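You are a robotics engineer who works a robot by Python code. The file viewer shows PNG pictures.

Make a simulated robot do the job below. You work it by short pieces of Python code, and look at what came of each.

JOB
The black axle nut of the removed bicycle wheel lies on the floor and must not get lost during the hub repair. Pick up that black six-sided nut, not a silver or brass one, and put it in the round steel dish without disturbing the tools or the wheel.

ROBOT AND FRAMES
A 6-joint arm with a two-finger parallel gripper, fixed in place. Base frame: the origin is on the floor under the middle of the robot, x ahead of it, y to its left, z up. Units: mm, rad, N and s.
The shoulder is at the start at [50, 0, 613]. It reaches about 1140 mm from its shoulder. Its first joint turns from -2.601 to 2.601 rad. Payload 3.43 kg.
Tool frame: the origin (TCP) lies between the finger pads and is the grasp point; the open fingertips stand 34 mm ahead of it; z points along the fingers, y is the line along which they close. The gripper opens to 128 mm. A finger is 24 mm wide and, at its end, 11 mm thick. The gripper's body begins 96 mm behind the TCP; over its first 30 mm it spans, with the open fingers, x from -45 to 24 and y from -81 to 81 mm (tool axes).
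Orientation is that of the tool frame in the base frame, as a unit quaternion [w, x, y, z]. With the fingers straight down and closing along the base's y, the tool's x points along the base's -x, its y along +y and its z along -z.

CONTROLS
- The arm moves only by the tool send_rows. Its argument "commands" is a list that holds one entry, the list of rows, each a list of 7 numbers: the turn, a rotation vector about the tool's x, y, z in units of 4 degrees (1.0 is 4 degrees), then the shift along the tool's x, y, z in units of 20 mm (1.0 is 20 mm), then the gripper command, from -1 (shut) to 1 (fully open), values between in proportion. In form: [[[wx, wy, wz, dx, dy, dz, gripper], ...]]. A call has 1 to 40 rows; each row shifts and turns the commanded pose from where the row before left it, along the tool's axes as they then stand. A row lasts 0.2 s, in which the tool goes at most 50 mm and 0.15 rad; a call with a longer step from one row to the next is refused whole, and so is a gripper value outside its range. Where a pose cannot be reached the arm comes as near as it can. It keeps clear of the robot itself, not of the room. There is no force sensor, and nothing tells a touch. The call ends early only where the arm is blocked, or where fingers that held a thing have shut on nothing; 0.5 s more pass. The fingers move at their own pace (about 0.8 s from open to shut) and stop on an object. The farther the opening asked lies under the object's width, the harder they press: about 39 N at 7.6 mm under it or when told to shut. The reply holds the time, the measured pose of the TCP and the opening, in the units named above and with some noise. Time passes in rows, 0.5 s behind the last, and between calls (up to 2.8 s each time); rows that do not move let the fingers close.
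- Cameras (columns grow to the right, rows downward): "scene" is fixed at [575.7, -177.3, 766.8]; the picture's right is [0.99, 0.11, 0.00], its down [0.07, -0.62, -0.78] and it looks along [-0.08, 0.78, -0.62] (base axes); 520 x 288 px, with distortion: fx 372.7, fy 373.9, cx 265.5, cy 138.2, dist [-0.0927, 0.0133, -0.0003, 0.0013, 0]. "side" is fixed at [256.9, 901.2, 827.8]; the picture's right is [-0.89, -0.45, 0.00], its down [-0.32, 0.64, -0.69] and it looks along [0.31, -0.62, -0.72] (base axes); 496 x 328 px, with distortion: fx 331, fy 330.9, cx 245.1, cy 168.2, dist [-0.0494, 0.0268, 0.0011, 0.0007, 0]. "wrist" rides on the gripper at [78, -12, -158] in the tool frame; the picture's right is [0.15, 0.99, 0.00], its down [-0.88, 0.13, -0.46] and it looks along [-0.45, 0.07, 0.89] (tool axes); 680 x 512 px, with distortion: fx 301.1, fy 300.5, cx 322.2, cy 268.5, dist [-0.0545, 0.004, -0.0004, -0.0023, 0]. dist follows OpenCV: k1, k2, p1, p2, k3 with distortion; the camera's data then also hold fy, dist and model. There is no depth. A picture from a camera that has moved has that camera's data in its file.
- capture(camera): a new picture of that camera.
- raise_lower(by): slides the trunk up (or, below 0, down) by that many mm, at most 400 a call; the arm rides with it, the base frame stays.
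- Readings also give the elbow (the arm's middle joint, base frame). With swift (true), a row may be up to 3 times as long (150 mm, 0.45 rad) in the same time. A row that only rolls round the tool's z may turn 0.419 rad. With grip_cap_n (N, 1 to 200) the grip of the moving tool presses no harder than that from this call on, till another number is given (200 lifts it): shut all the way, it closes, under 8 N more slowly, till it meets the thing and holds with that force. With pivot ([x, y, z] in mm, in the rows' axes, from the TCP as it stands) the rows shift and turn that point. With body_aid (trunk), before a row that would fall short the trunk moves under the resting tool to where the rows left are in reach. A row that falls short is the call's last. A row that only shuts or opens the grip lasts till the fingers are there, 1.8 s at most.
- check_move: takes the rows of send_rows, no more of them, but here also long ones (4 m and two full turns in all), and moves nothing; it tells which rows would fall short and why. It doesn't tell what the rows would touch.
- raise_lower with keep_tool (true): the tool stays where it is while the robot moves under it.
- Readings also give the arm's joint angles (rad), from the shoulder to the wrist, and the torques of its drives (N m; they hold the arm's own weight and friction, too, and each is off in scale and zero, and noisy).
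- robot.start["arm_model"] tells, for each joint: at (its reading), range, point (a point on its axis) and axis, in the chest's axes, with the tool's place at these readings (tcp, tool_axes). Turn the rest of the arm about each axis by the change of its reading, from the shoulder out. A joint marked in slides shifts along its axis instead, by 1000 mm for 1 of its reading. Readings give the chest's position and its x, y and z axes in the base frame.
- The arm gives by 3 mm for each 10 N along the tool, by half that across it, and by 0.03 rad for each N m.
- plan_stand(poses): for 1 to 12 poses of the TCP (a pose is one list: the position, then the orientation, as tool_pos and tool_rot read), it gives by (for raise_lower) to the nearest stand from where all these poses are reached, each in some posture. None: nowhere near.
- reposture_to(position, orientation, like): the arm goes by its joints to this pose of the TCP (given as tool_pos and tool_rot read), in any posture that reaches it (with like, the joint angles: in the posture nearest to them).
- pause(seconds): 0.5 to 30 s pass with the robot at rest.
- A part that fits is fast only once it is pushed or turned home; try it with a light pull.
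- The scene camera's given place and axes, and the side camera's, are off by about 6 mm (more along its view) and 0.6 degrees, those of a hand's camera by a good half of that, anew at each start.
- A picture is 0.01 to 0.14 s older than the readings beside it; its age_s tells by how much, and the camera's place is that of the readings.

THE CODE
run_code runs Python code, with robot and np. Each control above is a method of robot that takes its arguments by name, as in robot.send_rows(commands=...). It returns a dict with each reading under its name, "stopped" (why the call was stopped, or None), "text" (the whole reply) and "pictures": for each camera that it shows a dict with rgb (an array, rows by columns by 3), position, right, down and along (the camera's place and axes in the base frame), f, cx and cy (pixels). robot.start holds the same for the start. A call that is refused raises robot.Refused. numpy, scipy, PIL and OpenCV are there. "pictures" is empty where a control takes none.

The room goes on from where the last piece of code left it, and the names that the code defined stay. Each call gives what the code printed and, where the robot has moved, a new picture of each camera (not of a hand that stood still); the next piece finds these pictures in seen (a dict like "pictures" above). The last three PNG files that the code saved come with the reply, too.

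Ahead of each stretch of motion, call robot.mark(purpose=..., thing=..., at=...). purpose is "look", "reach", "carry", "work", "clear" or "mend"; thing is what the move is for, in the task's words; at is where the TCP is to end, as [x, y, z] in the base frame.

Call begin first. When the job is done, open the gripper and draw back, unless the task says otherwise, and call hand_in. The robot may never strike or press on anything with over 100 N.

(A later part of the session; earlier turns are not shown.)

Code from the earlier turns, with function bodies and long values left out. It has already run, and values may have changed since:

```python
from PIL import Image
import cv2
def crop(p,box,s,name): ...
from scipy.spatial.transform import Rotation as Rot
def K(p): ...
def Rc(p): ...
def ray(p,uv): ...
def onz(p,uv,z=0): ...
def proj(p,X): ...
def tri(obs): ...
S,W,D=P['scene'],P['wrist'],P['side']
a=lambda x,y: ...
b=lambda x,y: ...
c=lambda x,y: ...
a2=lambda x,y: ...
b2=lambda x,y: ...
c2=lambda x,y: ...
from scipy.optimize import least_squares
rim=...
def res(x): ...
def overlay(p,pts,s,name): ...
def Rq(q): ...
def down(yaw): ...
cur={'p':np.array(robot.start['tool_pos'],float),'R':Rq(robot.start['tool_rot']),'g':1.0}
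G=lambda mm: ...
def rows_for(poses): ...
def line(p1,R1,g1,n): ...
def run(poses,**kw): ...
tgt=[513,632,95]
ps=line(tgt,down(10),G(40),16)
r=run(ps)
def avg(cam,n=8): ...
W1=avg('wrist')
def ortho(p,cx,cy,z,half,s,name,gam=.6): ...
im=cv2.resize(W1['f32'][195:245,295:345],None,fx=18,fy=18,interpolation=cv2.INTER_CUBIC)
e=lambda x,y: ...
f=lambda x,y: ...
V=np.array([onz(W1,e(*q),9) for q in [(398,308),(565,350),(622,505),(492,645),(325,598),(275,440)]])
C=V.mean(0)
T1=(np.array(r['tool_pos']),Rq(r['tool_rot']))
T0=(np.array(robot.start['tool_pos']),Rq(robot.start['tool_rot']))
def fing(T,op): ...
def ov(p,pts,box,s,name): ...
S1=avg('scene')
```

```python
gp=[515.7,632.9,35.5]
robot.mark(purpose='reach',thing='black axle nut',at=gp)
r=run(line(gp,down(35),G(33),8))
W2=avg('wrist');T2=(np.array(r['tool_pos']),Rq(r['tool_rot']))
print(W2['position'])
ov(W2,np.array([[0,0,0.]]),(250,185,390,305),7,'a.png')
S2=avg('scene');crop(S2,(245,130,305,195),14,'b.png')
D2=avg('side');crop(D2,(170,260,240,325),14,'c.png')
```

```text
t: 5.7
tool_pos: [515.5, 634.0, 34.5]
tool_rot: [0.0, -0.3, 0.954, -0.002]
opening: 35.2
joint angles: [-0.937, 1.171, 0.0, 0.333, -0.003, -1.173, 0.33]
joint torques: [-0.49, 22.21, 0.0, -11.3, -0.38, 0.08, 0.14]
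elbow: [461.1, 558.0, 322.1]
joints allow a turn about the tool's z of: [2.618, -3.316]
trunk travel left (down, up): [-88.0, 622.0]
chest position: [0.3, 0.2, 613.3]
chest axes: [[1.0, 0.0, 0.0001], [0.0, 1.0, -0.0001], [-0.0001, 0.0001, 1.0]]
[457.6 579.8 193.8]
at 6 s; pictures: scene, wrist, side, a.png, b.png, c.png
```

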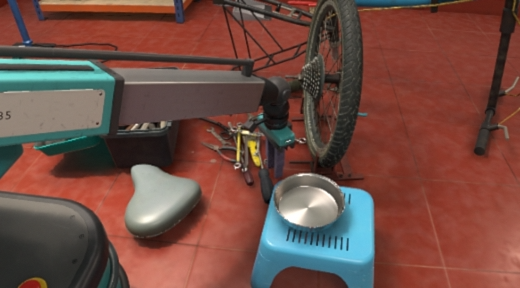

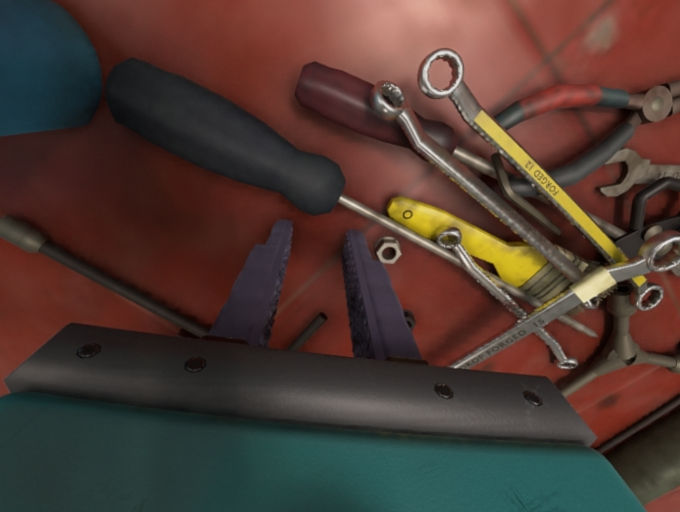

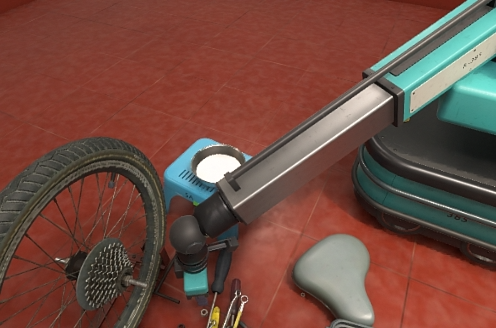

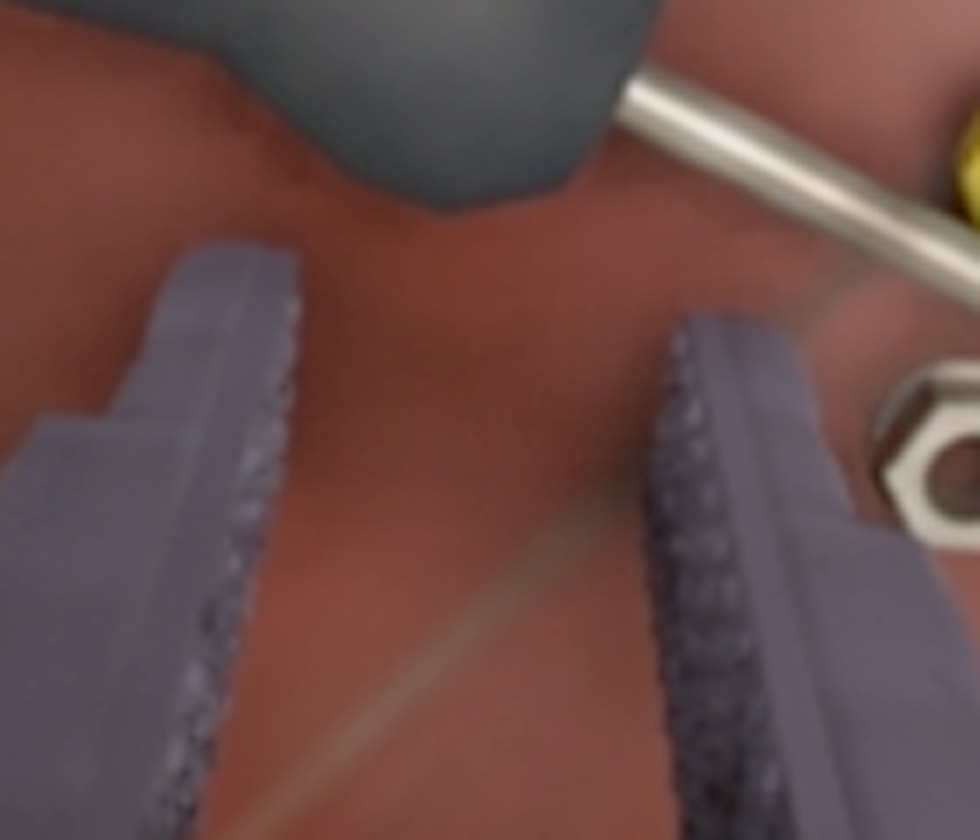

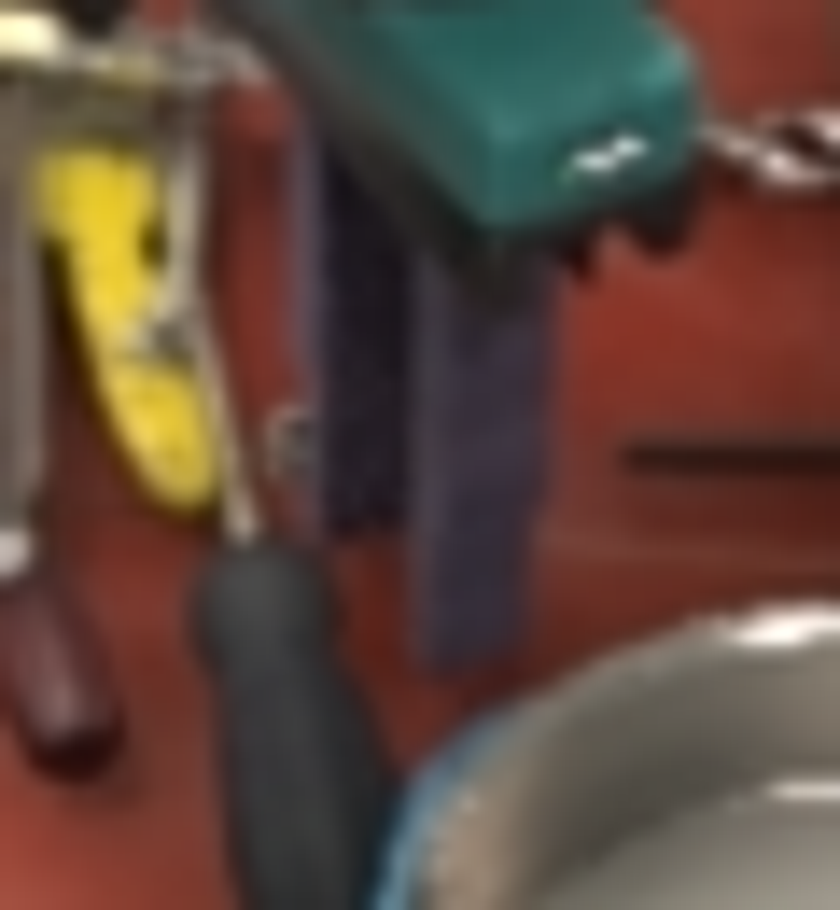

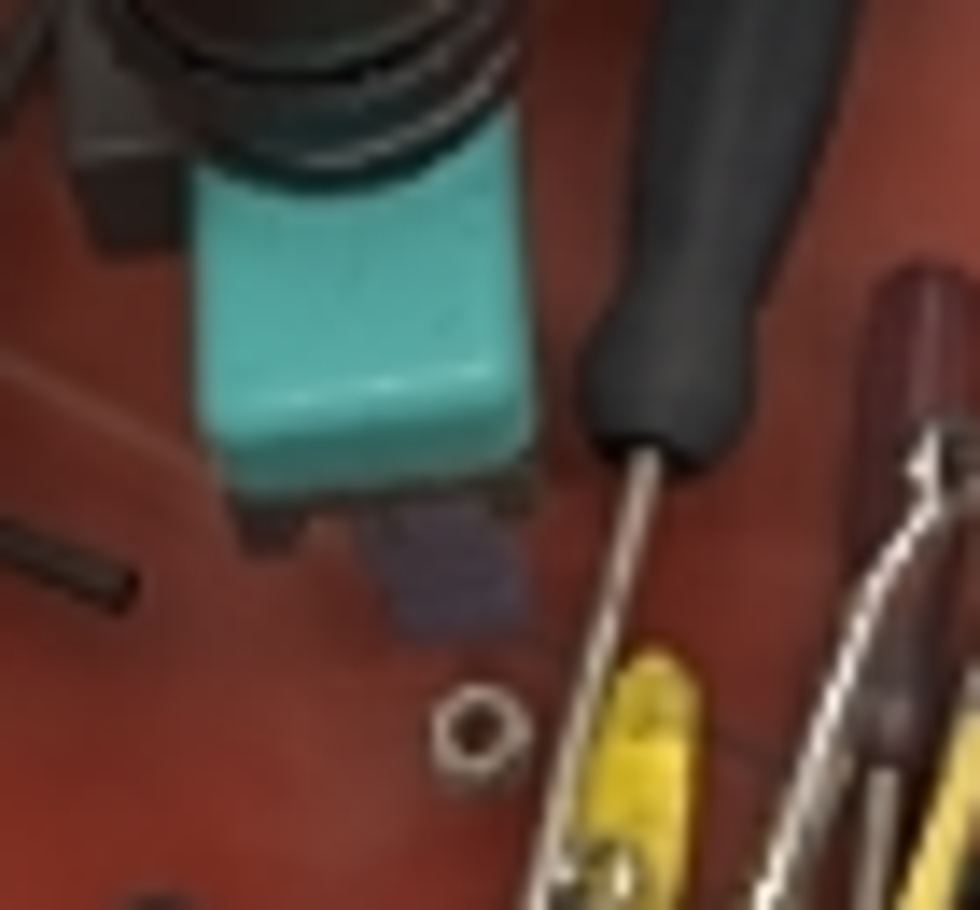

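```python
W2=avg('wrist');S2=avg('scene');D2=avg('side')
ov(W2,np.array([[0,0,0.]]),(350,260,490,380),7,'a.png')
crop(S2,(215,110,335,200),9,'b.png')
crop(D2,(140,258,250,328),9,'c.png')
print(onz(W2,(408,320),5),onz(D2,(180,327),5))
```

```text
[515.246 724.499   5.   ] [514.999 731.995   5.   ]
at 6 s; pictures: a.png, b.png, c.png
```

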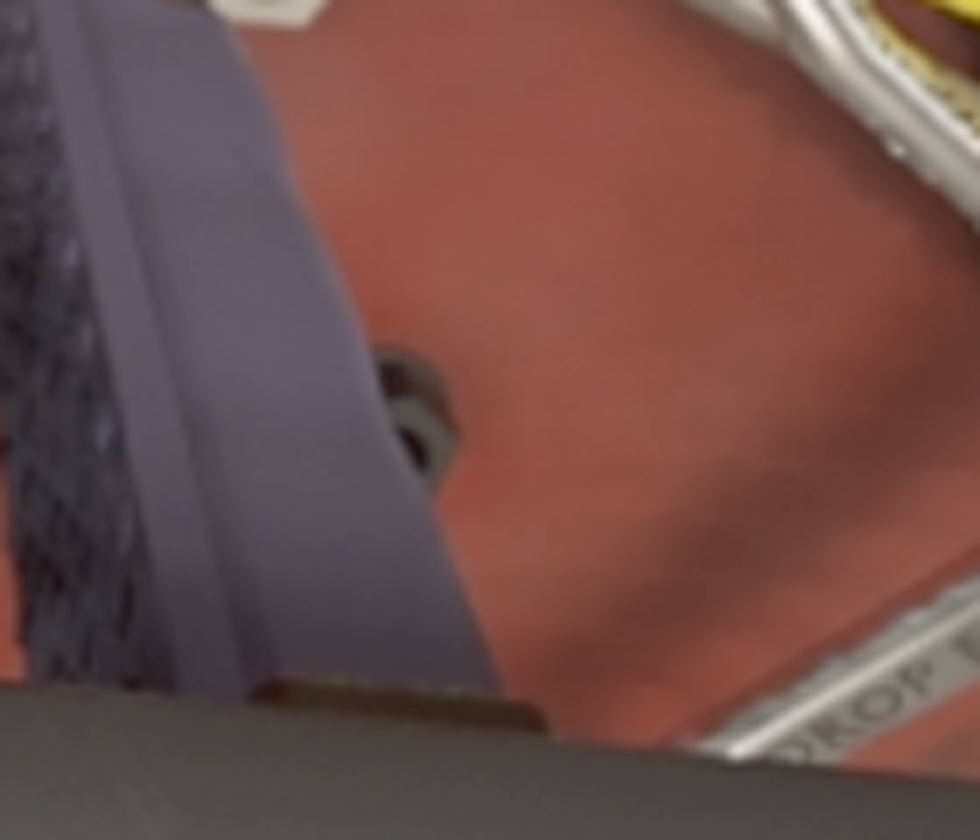

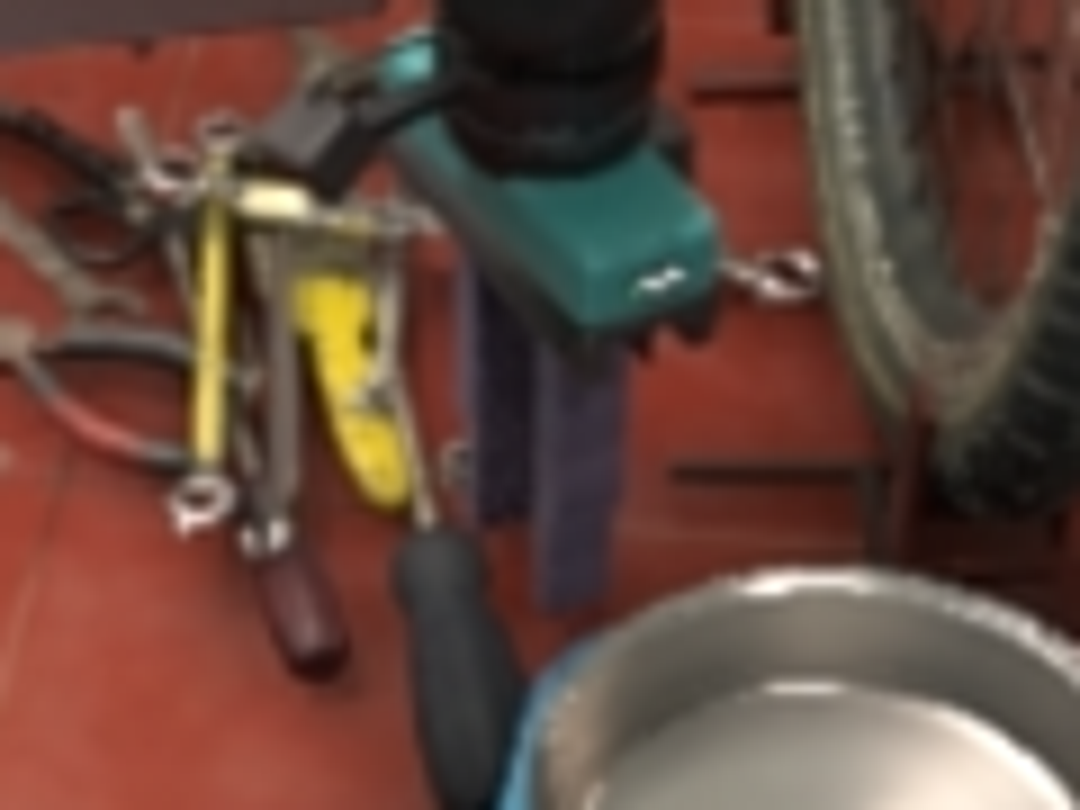

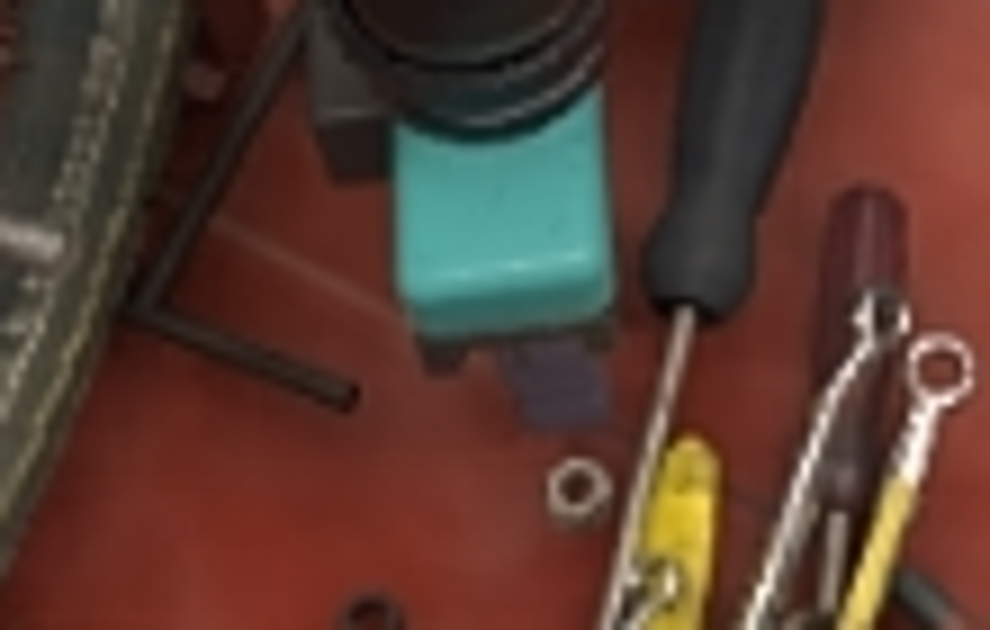

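```python
g=lambda x,y:(220+x/6-.5,195+y/6-.5)
h=lambda x,y:(150+x/4-.5,190+y/4-.5)
d3=lambda x,y:(230+x/6-.5,y/6-.5)
s3=lambda x,y:(120+x/4-.5,y/4-.5)
w3=lambda x,y:(340+x/3-.5,230+y/3-.5)
def toolpose(p):
    Rct=np.array([[.1471,.9891,0],[-.8798,.1308,-.4569],[-.452,.0672,.8895]]).T
    R=Rc(p)@Rct.T;return p['position']-R@np.array([77.9,-11.6,-158]),R
tp0,tp1,tp2=toolpose(W),toolpose(W1),toolpose(W2);print(tp0[0],tp1[0],tp2[0])
TP=lambda t,v:t[0]+t[1]@np.array(v)
def adj(p,x):
    q=dict(p);R=Rc(p);q['position']=p['position']+R@x[:3];R2=R@Rot.from_rotvec(np.radians(x[3:6])).as_matrix()
    q['right'],q['down'],q['along']=R2.T;return q
pts=dict(black=[('S',S,a(511,423)),('W',W,b(312,497)),('D',D,c(369,461)),('W',W1,e(447,450))],
 silver=[('S',S,a(459,365)),('W',W,b(392,456)),('D',D,c(385,565)),('W',W1,f(857,222)),('W',W2,(388.3,253.3))],
 ring=[('S',S,a(285,392)),('W',W,b(338,299)),('D',D,c(626,485)),('W',W1,(333,60)),('W',W2,(441,72))],
 hfront=[('S',S,a(435,412)),('W',W,b(307,438)),('D',D,c(457,447)),('W',W1,(311,178)),('W',W2,(341,199))],
 tend=[('S',S,a(600,374)),('D',D,c(237,505)),('W',W2,(323,316))],
 bigring=[('S',S,a(672,243)),('W',W,b(519,662)),('W',W1,(431,332))],
 bigring2=[('S',S,a(258,174)),('W',W,b(685,277)),('W',W1,(596,93)),('W',W2,(667,253))],
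 smallring=[('S',S,a(428,143)),('W',W,b(753,441)),('W',W1,(584,230)),('W',W2,(567,363))],
 axle=[('S',S,a2(183,306)),('D',D,c2(585,660)),('W',W,w3(540,224))],
 dish=[('S',S,a2(273,830)),('W',W,b2(381,565))])
known=[('W',W1,g(408,155),TP(tp1,(11,-21.9,34))),('W',W1,g(795,213),TP(tp1,(11,21.9,34))),('W',W1,g(757,385),TP(tp1,(-11,21.9,34))),
 ('W',W,h(285,85),TP(tp0,(11,-65.5,34))),('W',W,h(1062,197),TP(tp0,(11,65.5,34))),('W',W,h(1026,312),TP(tp0,(-11,65.5,34))),('W',W,h(287,215),TP(tp0,(-11,-65.5,34))),
 ('D',D,d3(405,656),TP(tp0,(0,-65.5,34))),('D',D,d3(238,908),TP(tp0,(0,75,33))),('S',S,s3(331,379),TP(tp0,(0,-75,33))),('S',S,s3(398,236),TP(tp0,(0,65.5,34))),
 ('S',S,(245+417/14-.5,115+670/14-.5),TP(tp1,(0,-31.4,33)))]
names=list(pts);ci={'S':0,'W':6,'D':12}
x0=np.r_[np.zeros(18),np.concatenate([tri([(p,uv) for _,p,uv in pts[n]])[0] for n in names])]
def res(x):
    o=[]
    for i,n in enumerate(names):
        X=x[18+3*i:21+3*i]
        for k,p,uv in pts[n]: o+=list((proj(adj(p,x[ci[k]:]),X)[0]-uv)/.7)
    for k,p,uv,X in known:o+=list((proj(adj(p,x[ci[k]:]),X)[0]-uv)/1.)
    o+=list(x[:18]/np.array([4,4,8,.4,.4,.4,2.5,2.5,4,.25,.25,.25,4,4,8,.4,.4,.4]))
    o+=[(x[20]-4.5)/1.5,(x[23]-8.5)/1.5]
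    return o
ba=least_squares(res,x0,loss='soft_l1');X=ba.x;print(X[:18].reshape(3,6),np.sqrt(np.mean(np.square(ba.fun))))
for i,n in enumerate(names):print(n,X[18+3*i:21+3*i])
cal=lambda k,p:adj(p,X[ci[k]:])
ortho(cal('W',W2),516,724,8,30,16,'a.png')
crop(S2,(235,55,335,190),8,'b.png')
crop(S1,(235,45,335,180),8,'c.png')
```

```text
[410.41  429.298 466.499] [513.193 631.954  95.778] [515.135 632.979  35.592]
[[ 1.831 -1.898 -2.777  0.312 -0.091  0.026]
 [ 3.388  0.178  1.713 -0.299 -0.072  0.117]
 [-1.388 -0.933  6.364  0.277  0.067  0.115]] 0.7972577583616578
black [516.443 633.531   4.898]
silver [486.503 669.981  10.039]
ring [408.06  607.801  40.908]
hfront [480.441 618.453  25.801]
tend [556.058 676.199   6.253]
bigring [591.844 777.248  12.544]
bigring2 [371.219 764.584  51.543]
smallring [448.289 853.598  15.548]
axle [533.861 745.982 262.795]
dish [610.707 360.82  163.48 ]
at 6 s; pictures: a.png, b.png, c.png
```

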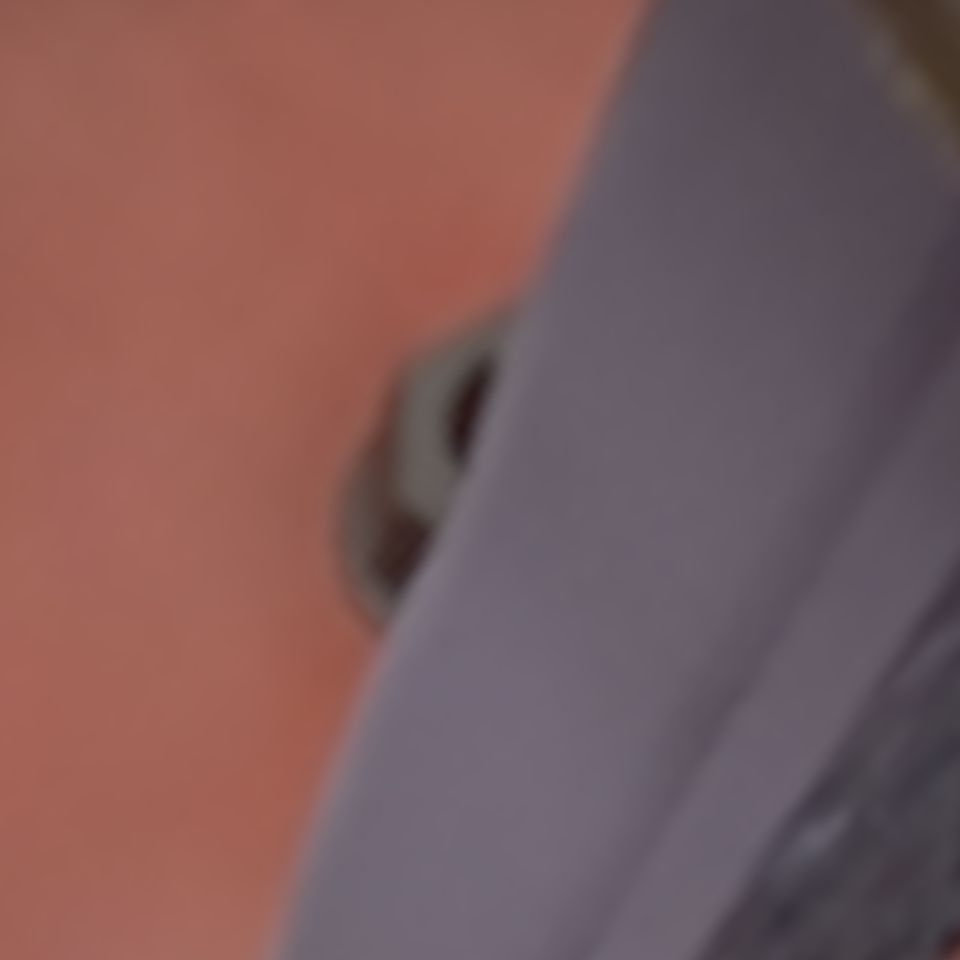

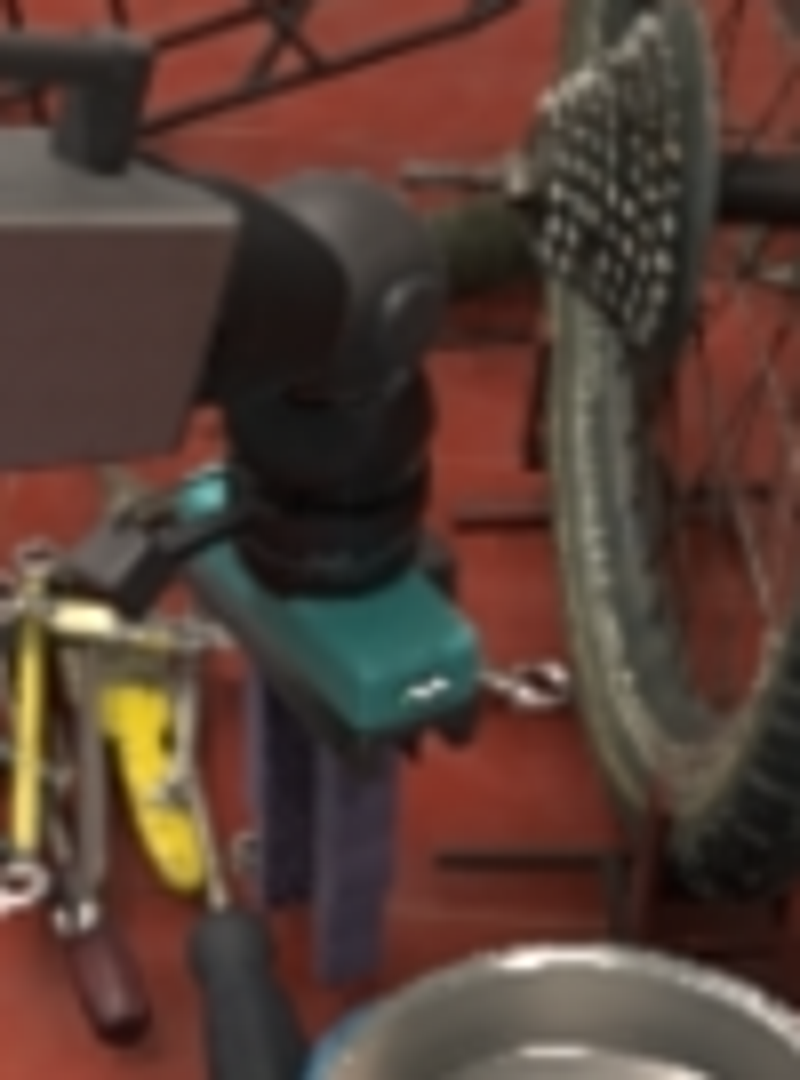

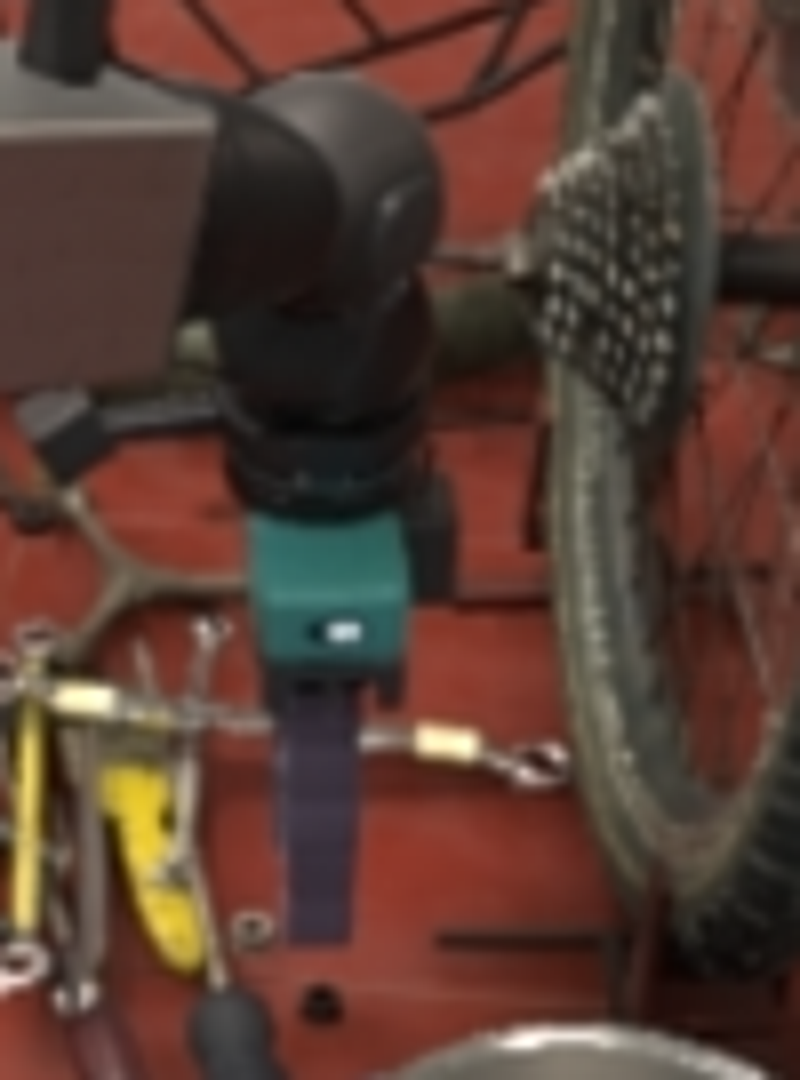

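```python
Sc,Wc,W1c,W2c=cal('S',S),cal('W',W),cal('W',W1),cal('W',W2)
A,ra=tri([(Sc,a(333,194)),(Wc,b(648,354)),(W1c,(548,150)),(W2c,(595,287))])
B,rb=tri([(Sc,a(605,228)),(Wc,b(546,609)),(W1c,(451.5,308))])
print(A,ra,B,rb)
def lean(yaw,t): return down(yaw)*Rot.from_euler('y',-t,degrees=True)
Rg=lean(34,10);print(Rg.as_matrix())
nut=np.array([517.7,726.6,0])
im=ortho(W1c,510,720,33,80,6,'a.png')
im0=ortho(W1c,510,720,8,80,6,'b.png')
for I,nm,zz,th in((im,'a.png',30,16.5),(im0,'b.png',5,11)):
  for s in(-1,1):
    q=[nut+Rg.apply([x,s*y,-zz]) for x,y in[(12,15),(12,15+th),(-12,15+th),(-12,15)]]
    cv2.polylines(I,[np.array([[480+(p[0]-510)*6,480-(p[1]-720)*6] for p in q],np.int32)],True,(0,255,0),2)
  Image.fromarray(I).save(nm)
print('axle in tool',Rg.inv().apply(np.array([534,746,263])-nut))
```

```text
[408.631 764.284  42.243] [array([-0.1, -0.1]), array([-0.9, -0.3]), array([3.2, 1.2]), array([-1.3, -0.5])] [554.991 776.814  20.86 ] [array([-0. ,  0.1]), array([-0.1, -0. ]), array([0.3, 0.4])]
[[-0.816 -0.559  0.144]
 [-0.551  0.829  0.097]
 [-0.174 -0.    -0.985]]
axle in tool [ -69.661    6.968 -254.774]
at 6 s; pictures: a.png, b.png
```

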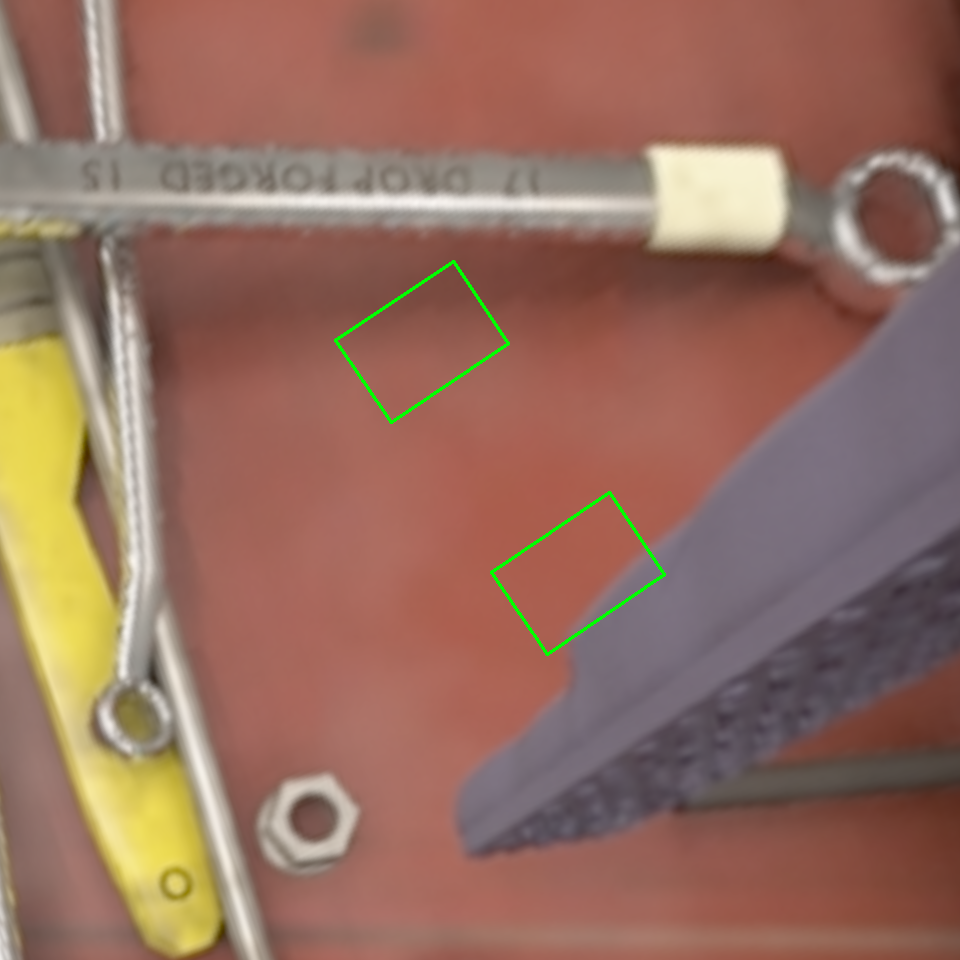

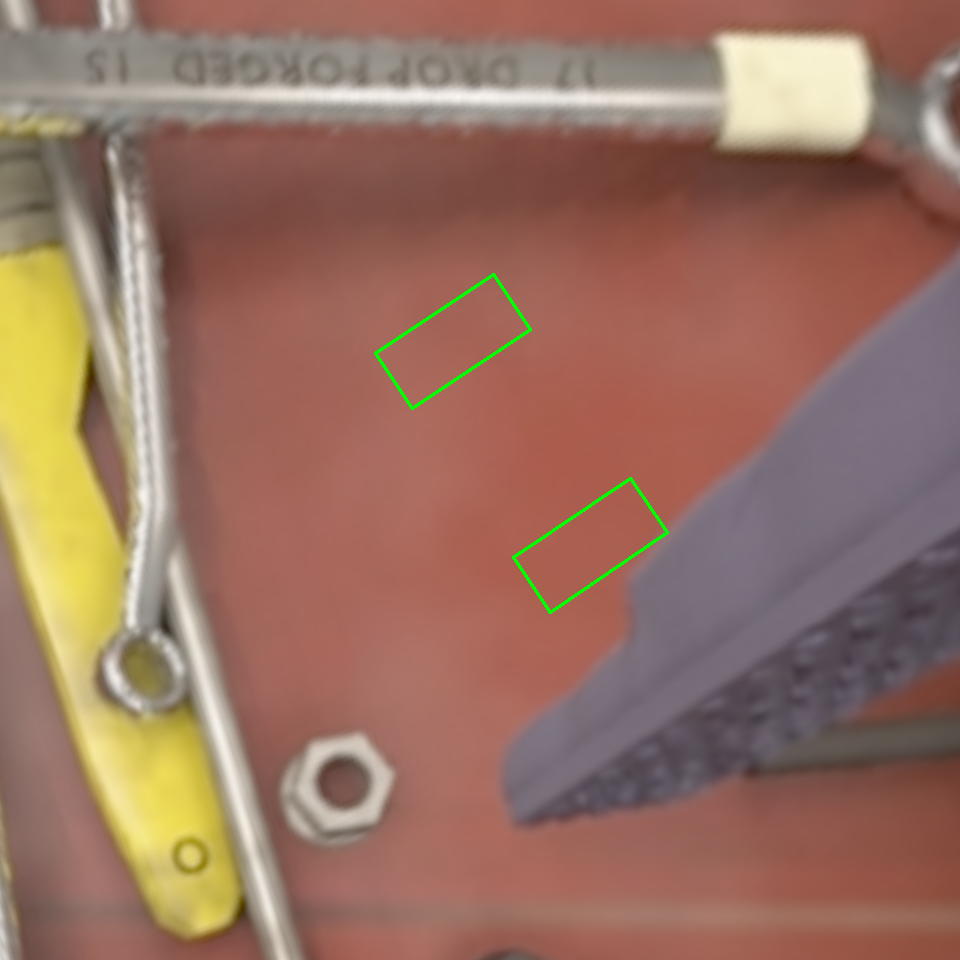

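```python
zt=Rg.apply([0,0,1])
tipf=np.array([518.5,727.1,3.6])
def bez(ctrl,t):
    c=[np.array(x,float) for x in ctrl]
    while len(c)>1:c=[(1-t)*u+t*v for u,v in zip(c[:-1],c[1:])]
    return c[0]
sm=lambda t:(lambda u:u*u*(3-2*u))(min(max(t,0),1))
R0=cur['R'];t0=cur['p']+R0.apply([0,0,34]);th=tipf-zt*20;rv=(R0.inv()*Rg).as_rotvec()
ps=[];n=9
for i in range(1,n+1):
    s=sm(i/n);R=R0*Rot.from_rotvec(rv*sm(s*1.15));tip=bez([t0,t0+[0,0,38],th-zt*14+[0,-12,0],th],s)
    ps.append((tip-R.apply([0,0,34]),R,G(28) if i>2 else cur['g']))
    print(tip,R.inv().apply(np.array([534,746,263])-tip))
ck=robot.check_move(commands=[rows_for(ps+[(tipf-34*zt,Rg,G(28))])]);print(ck['text'])
if 'every row is in reach' in ck['text']:
    robot.mark(purpose='reach',thing='black axle nut',at=[float(v) for v in ps[-1][0]])
    r=run(ps)
    W3=avg('wrist');print(toolpose(W3)[0],cur['p'])
    ortho(cal('W',W3),518,727,9,30,16,'a.png')
    crop(avg('scene'),(235,45,335,180),8,'c.png')
```

```text
[515.693 633.173   5.268] [ -79.909   81.927 -257.669]
[515.612 636.379  14.014] [ -80.336   79.306 -248.204]
[515.386 646.293  23.412] [ -81.056   71.207 -236.749]
[515.057 663.587  30.06 ] [ -81.175   57.068 -227.08 ]
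[514.794 684.728  32.506] [ -79.855   39.767 -222.019]
[514.774 704.069  31.221] [ -76.764   23.951 -222.223]
[515.042 717.259  27.914] [ -72.128   13.226 -225.994]
[515.428 723.558  24.673] [ -68.907    8.22  -229.853]
[515.621 725.158  23.296] [ -68.107    7.001 -231.392]
every row is in reach
t: 7.8
tool_pos: [510.4, 724.0, 57.0]
tool_rot: [0.082, -0.293, 0.952, 0.024]
opening: 27.9
joint angles: [-1.025, 1.204, 0.0, 0.356, -0.082, -1.051, 0.464]
joint torques: [0.27, 23.33, -0.58, -10.48, -0.39, 0.37, 0.19]
elbow: [427.1, 620.2, 335.5]
joints allow a turn about the tool's z of: [2.443, -3.491]
trunk travel left (down, up): [-88.0, 622.0]
chest position: [0.3, 0.1, 613.3]
chest axes: [[1.0, 0.0, 0.0001], [0.0, 1.0, -0.0001], [-0.0001, 0.0001, 1.0]]
[510.721 722.092  56.633] [510.726 721.856  56.78 ]
at 8 s; pictures: scene, wrist, side, a.png, c.png
```

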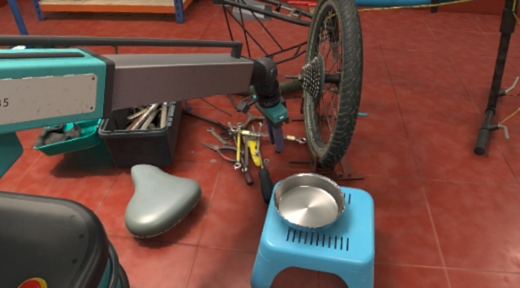

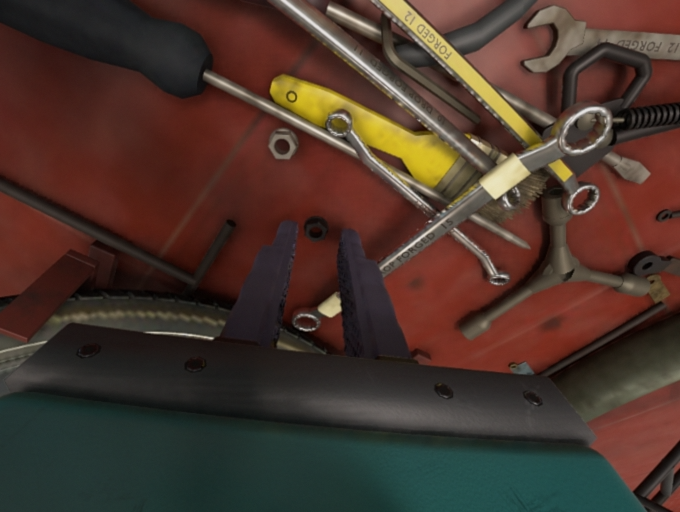

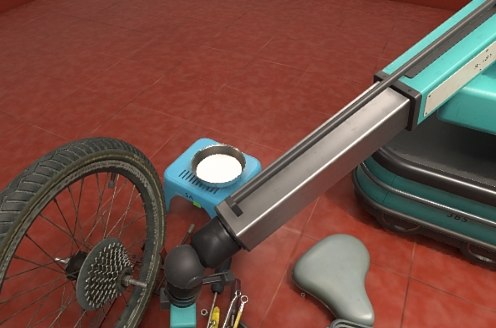

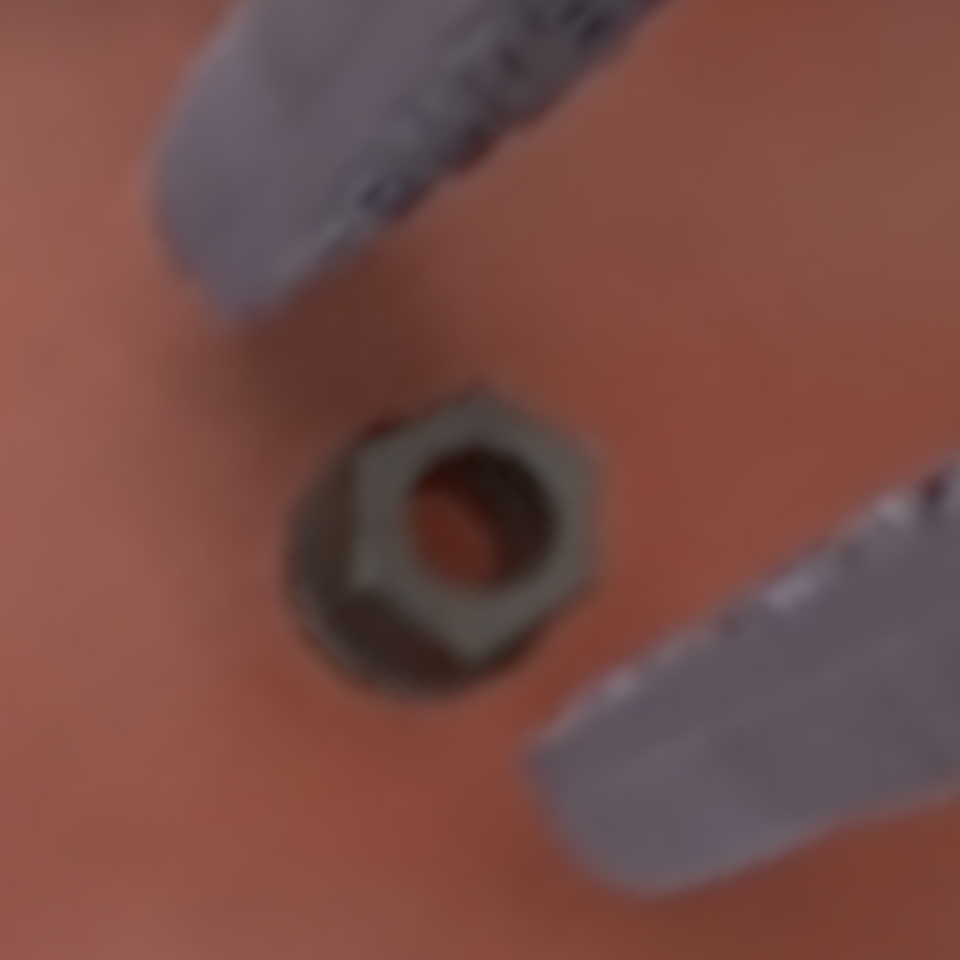

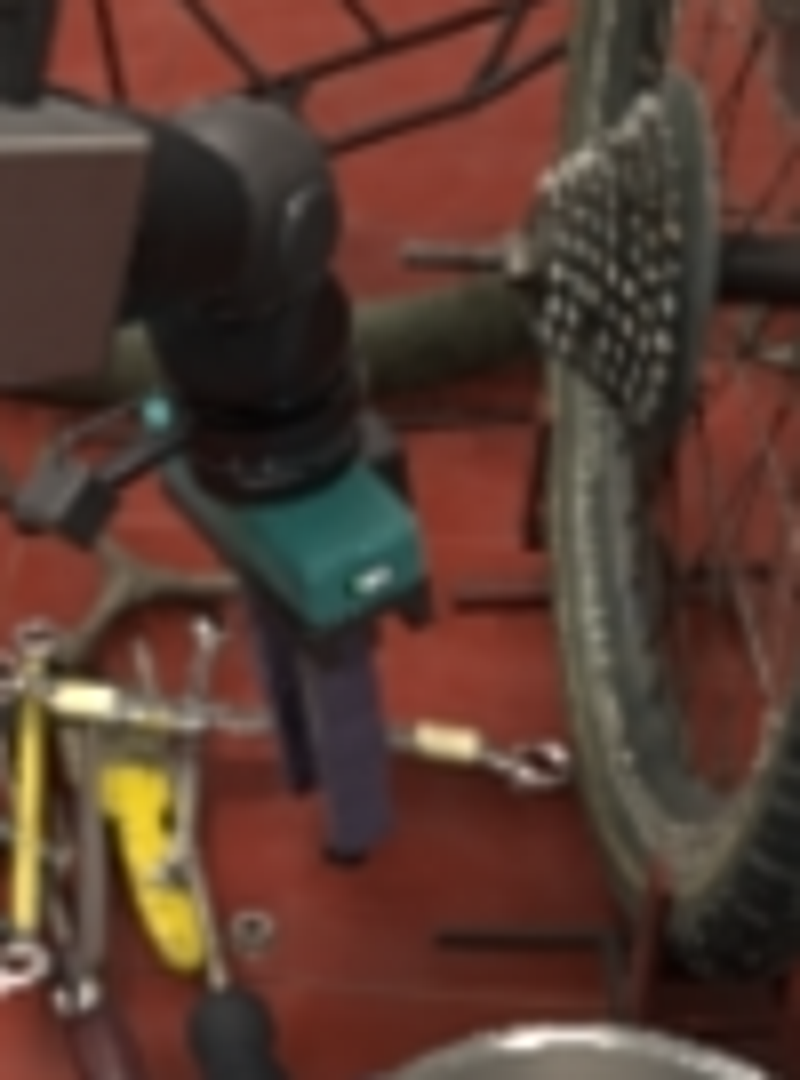

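```python
Rg=lean(31,10);zt=Rg.apply([0,0,1]);tipf=np.array([518.8,724.7,3.6]);gp=tipf-34*zt
robot.mark(purpose='reach',thing='black axle nut',at=[float(v) for v in gp])
r=run(line(gp,Rg,G(28),4))
W4=avg('wrist');print(toolpose(W4)[0],cur['p'])
ov(W4,np.array([[0,0,0.]]),(260,195,380,305),8,'a.png')
```

```text
t: 8.9
tool_pos: [514.4, 722.8, 36.9]
tool_rot: [0.082, -0.268, 0.96, 0.023]
opening: 27.9
joint angles: [-1.023, 1.185, 0.0, 0.367, -0.093, -1.035, 0.522]
joint torques: [0.17, 23.57, -0.72, -10.82, -0.42, 0.33, 0.13]
elbow: [430.1, 625.0, 315.4]
joints allow a turn about the tool's z of: [2.443, -3.491]
trunk travel left (down, up): [-88.0, 622.0]
chest position: [0.3, 0.2, 613.3]
chest axes: [[1.0, 0.0, 0.0001], [0.0, 1.0, -0.0001], [-0.0001, 0.0001, 1.0]]
[514.719 722.882  37.642] [513.739 721.659  37.083]
at 9 s; pictures: scene, wrist, side, a.png
```

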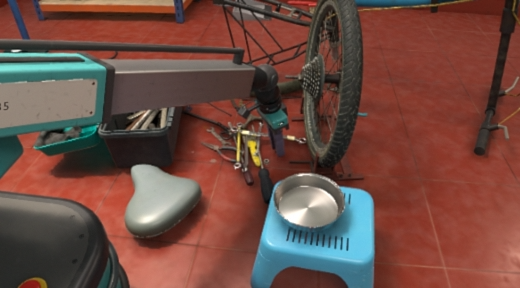

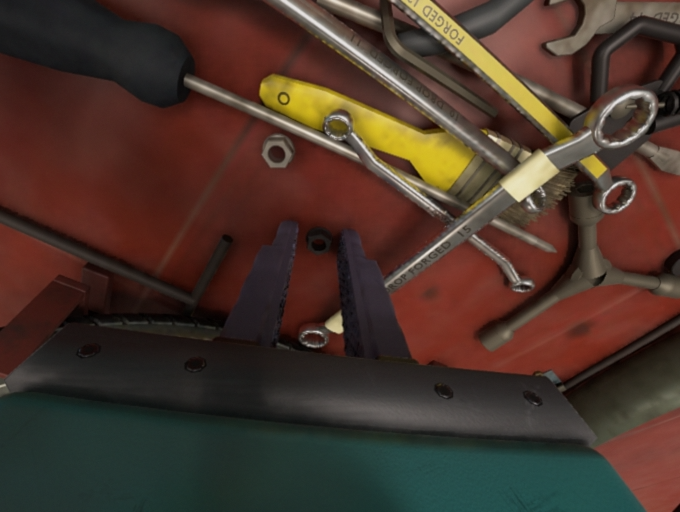

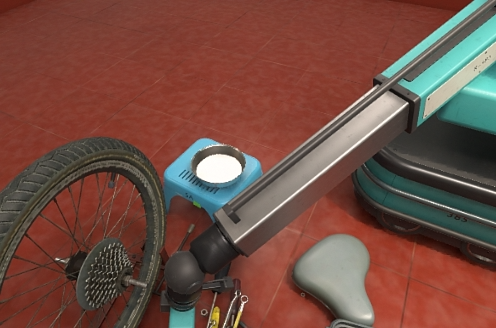

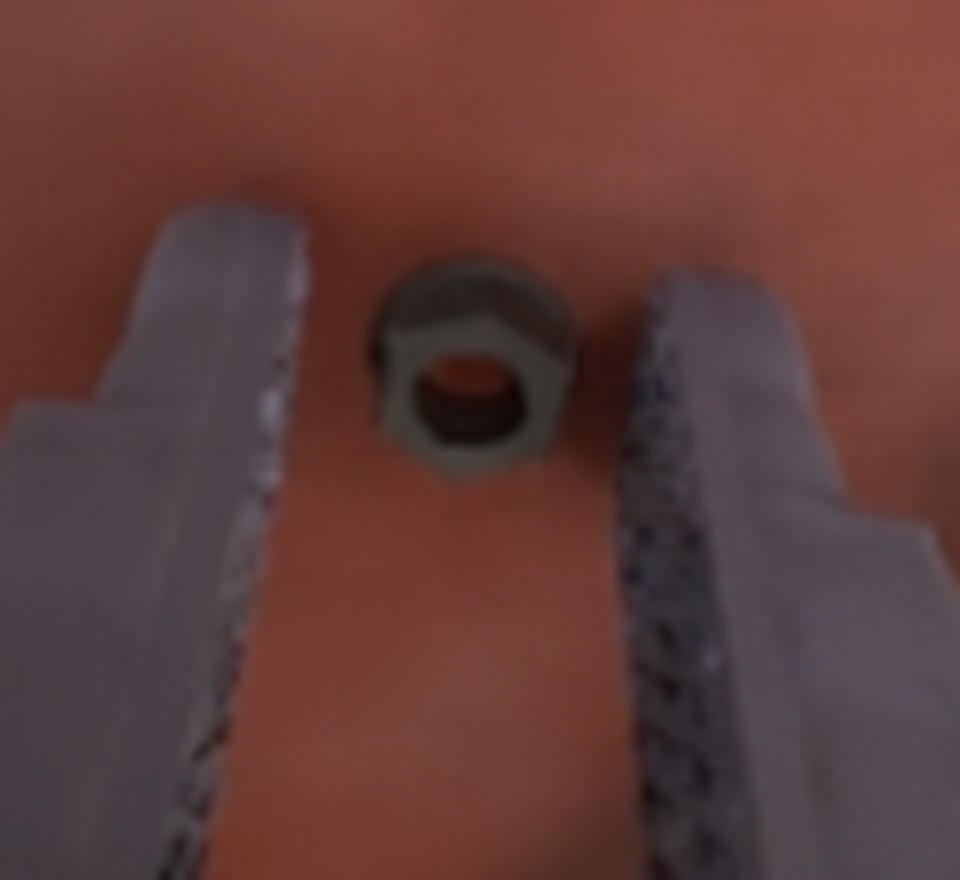

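```python
r=run([(cur['p'],cur['R'],-1.0)],grip_cap_n=20)
W5=avg('wrist');print(toolpose(W5)[0],cur['p'])
ov(W5,np.array([[0,0,0.]]),(260,195,380,305),8,'a.png')
```

```text
t: 10.1
tool_pos: [514.5, 722.8, 36.6]
tool_rot: [0.082, -0.268, 0.96, 0.022]
opening: 14.4
joint angles: [-1.023, 1.183, 0.0, 0.367, -0.093, -1.033, 0.522]
joint torques: [-0.51, 23.62, -0.81, -10.66, -0.42, 0.22, 0.16]
elbow: [430.0, 623.1, 315.5]
joints allow a turn about the tool's z of: [2.443, -3.491]
trunk travel left (down, up): [-88.0, 622.0]
chest position: [0.3, 0.1, 613.3]
chest axes: [[1.0, 0.0, 0.0001], [0.0, 1.0, -0.0001], [-0.0001, 0.0001, 1.0]]
[514.726 722.899  37.311] [513.739 721.659  37.083]
at 10 s; pictures: scene, wrist, side, a.png
```

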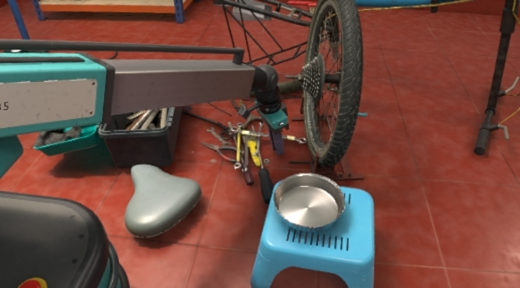

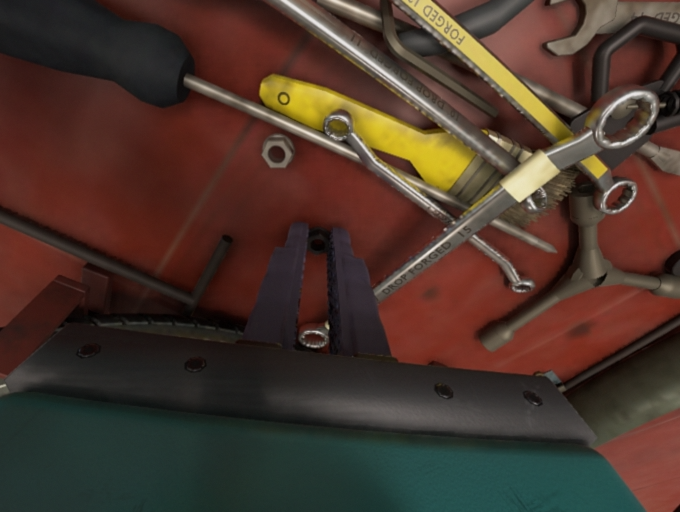

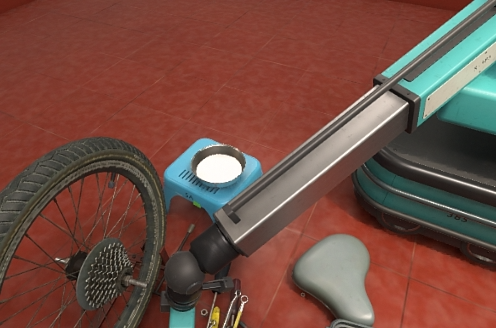

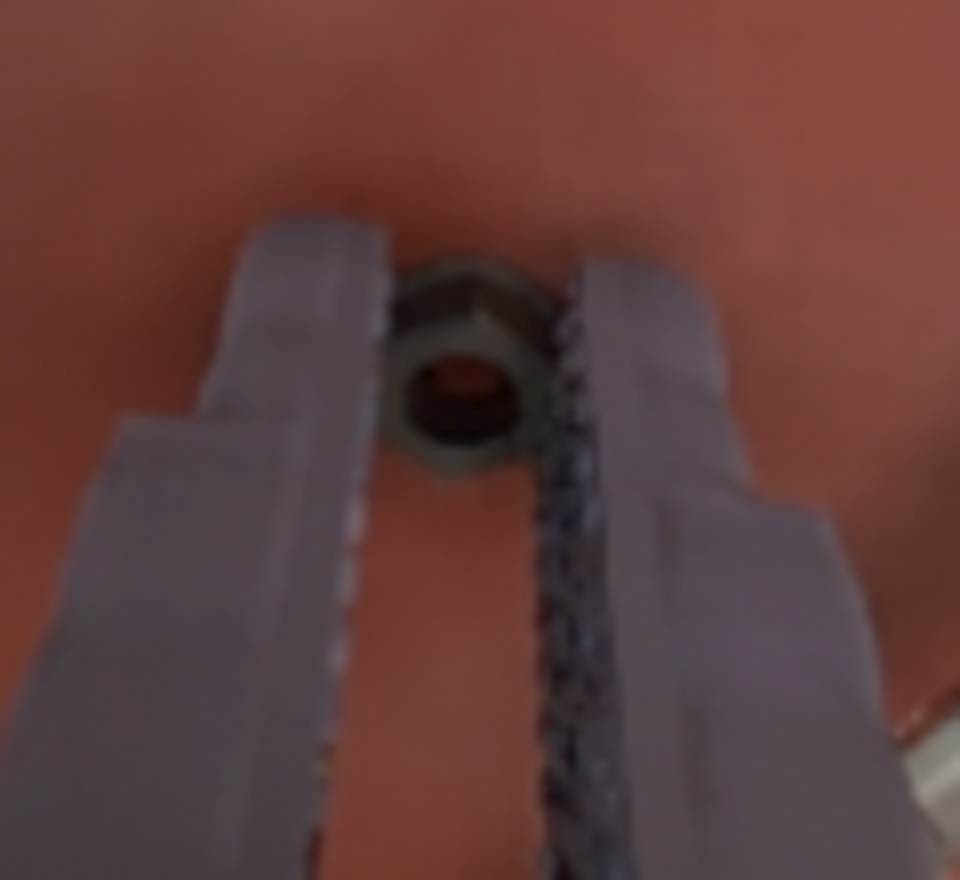

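```python
PP={'S':Sc,'W':Wc,'D':cal('D',D)}
rr=least_squares(lambda x:[np.linalg.norm(onz(PP[k],uv,x[2])[:2]-x[:2])-x[3] for k in rim for uv in rim[k]],[600,350,200,70]);print('rim',rr.x,np.std(rr.fun))
t0=cur['p']+34*zt;th=np.array([610.5,360.5,195.])
ctrl=[t0,t0-zt*90+[-5,-10,0],[465,620,230],[540,440,310],[610,361,290],th]
body=np.array([(x,y,z) for x in(-25,0,25) for y in np.linspace(-81,81,13) for z in np.linspace(-130,-185,5)]+[(-47,y,z) for y in np.linspace(-40,40,7) for z in np.linspace(-130,-190,5)]+[(38*np.cos(q),38*np.sin(q),z) for q in np.linspace(0,6.28,16) for z in np.linspace(-180,-315,10)]+[(x,y,z) for x in(-12,12) for y in(-25,25) for z in np.linspace(0,-130,10)])
ax=np.array([.973,.23,0]);axp=np.array([534,746,263.])+np.outer(np.linspace(0,100,11),ax)
wc=np.array([534,746,263.])+ax*100;ty=wc+235*np.array([[-.23*np.cos(q),.973*np.cos(q),np.sin(q)] for q in np.linspace(0,6.28,100)])
from scipy.spatial.distance import cdist
ps=[];n=22;prev=t0
for i in range(1,n+1):
    tip=bez(ctrl,sm(i/n));ps.append((tip-34*zt,Rg,-1.0));Bd=tip+Rg.apply(body)
    print(tip.round(),round(np.linalg.norm(tip-prev)),round(cdist(Bd,axp).min()),round(cdist(Bd,ty).min()-30),round(np.linalg.norm(tip[:2]-th[:2])));prev=tip
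print(robot.check_move(commands=[rows_for(ps)])['text'])
```

```text
rim [609.997 360.788 190.414  74.73 ] 1.084452179018687
[518. 724.   6.] 3 33 74 375
[517. 722.  14.] 8 33 75 374
[514. 718.  27.] 14 35 77 371
[510. 712.  45.] 20 34 83 365
[506. 701.  68.] 26 34 93 356
[503. 685.  95.] 31 40 107 342
[501. 664. 124.] 36 49 120 322
[501. 637. 155.] 41 76 113 297
[505. 605. 185.] 44 113 106 266
[512. 569. 212.] 45 147 99 231
[523. 532. 235.] 45 184 98 193
[536. 495. 252.] 43 221 107 154
[551. 461. 262.] 39 253 113 116
[566. 430. 266.] 34 280 117 83
[580. 406. 263.] 28 301 123 55
[591. 387. 256.] 23 315 128 33
[600. 375. 244.] 19 323 131 18
[605. 367. 231.] 17 326 131 8
[609. 363. 217.] 14 326 131 3
[610. 361. 206.] 12 325 129 1
[610. 361. 198.] 8 324 129 0
[610. 360. 195.] 3 324 128 0
every row is in reach
at 10 s; pictures: scene, wrist, side
```

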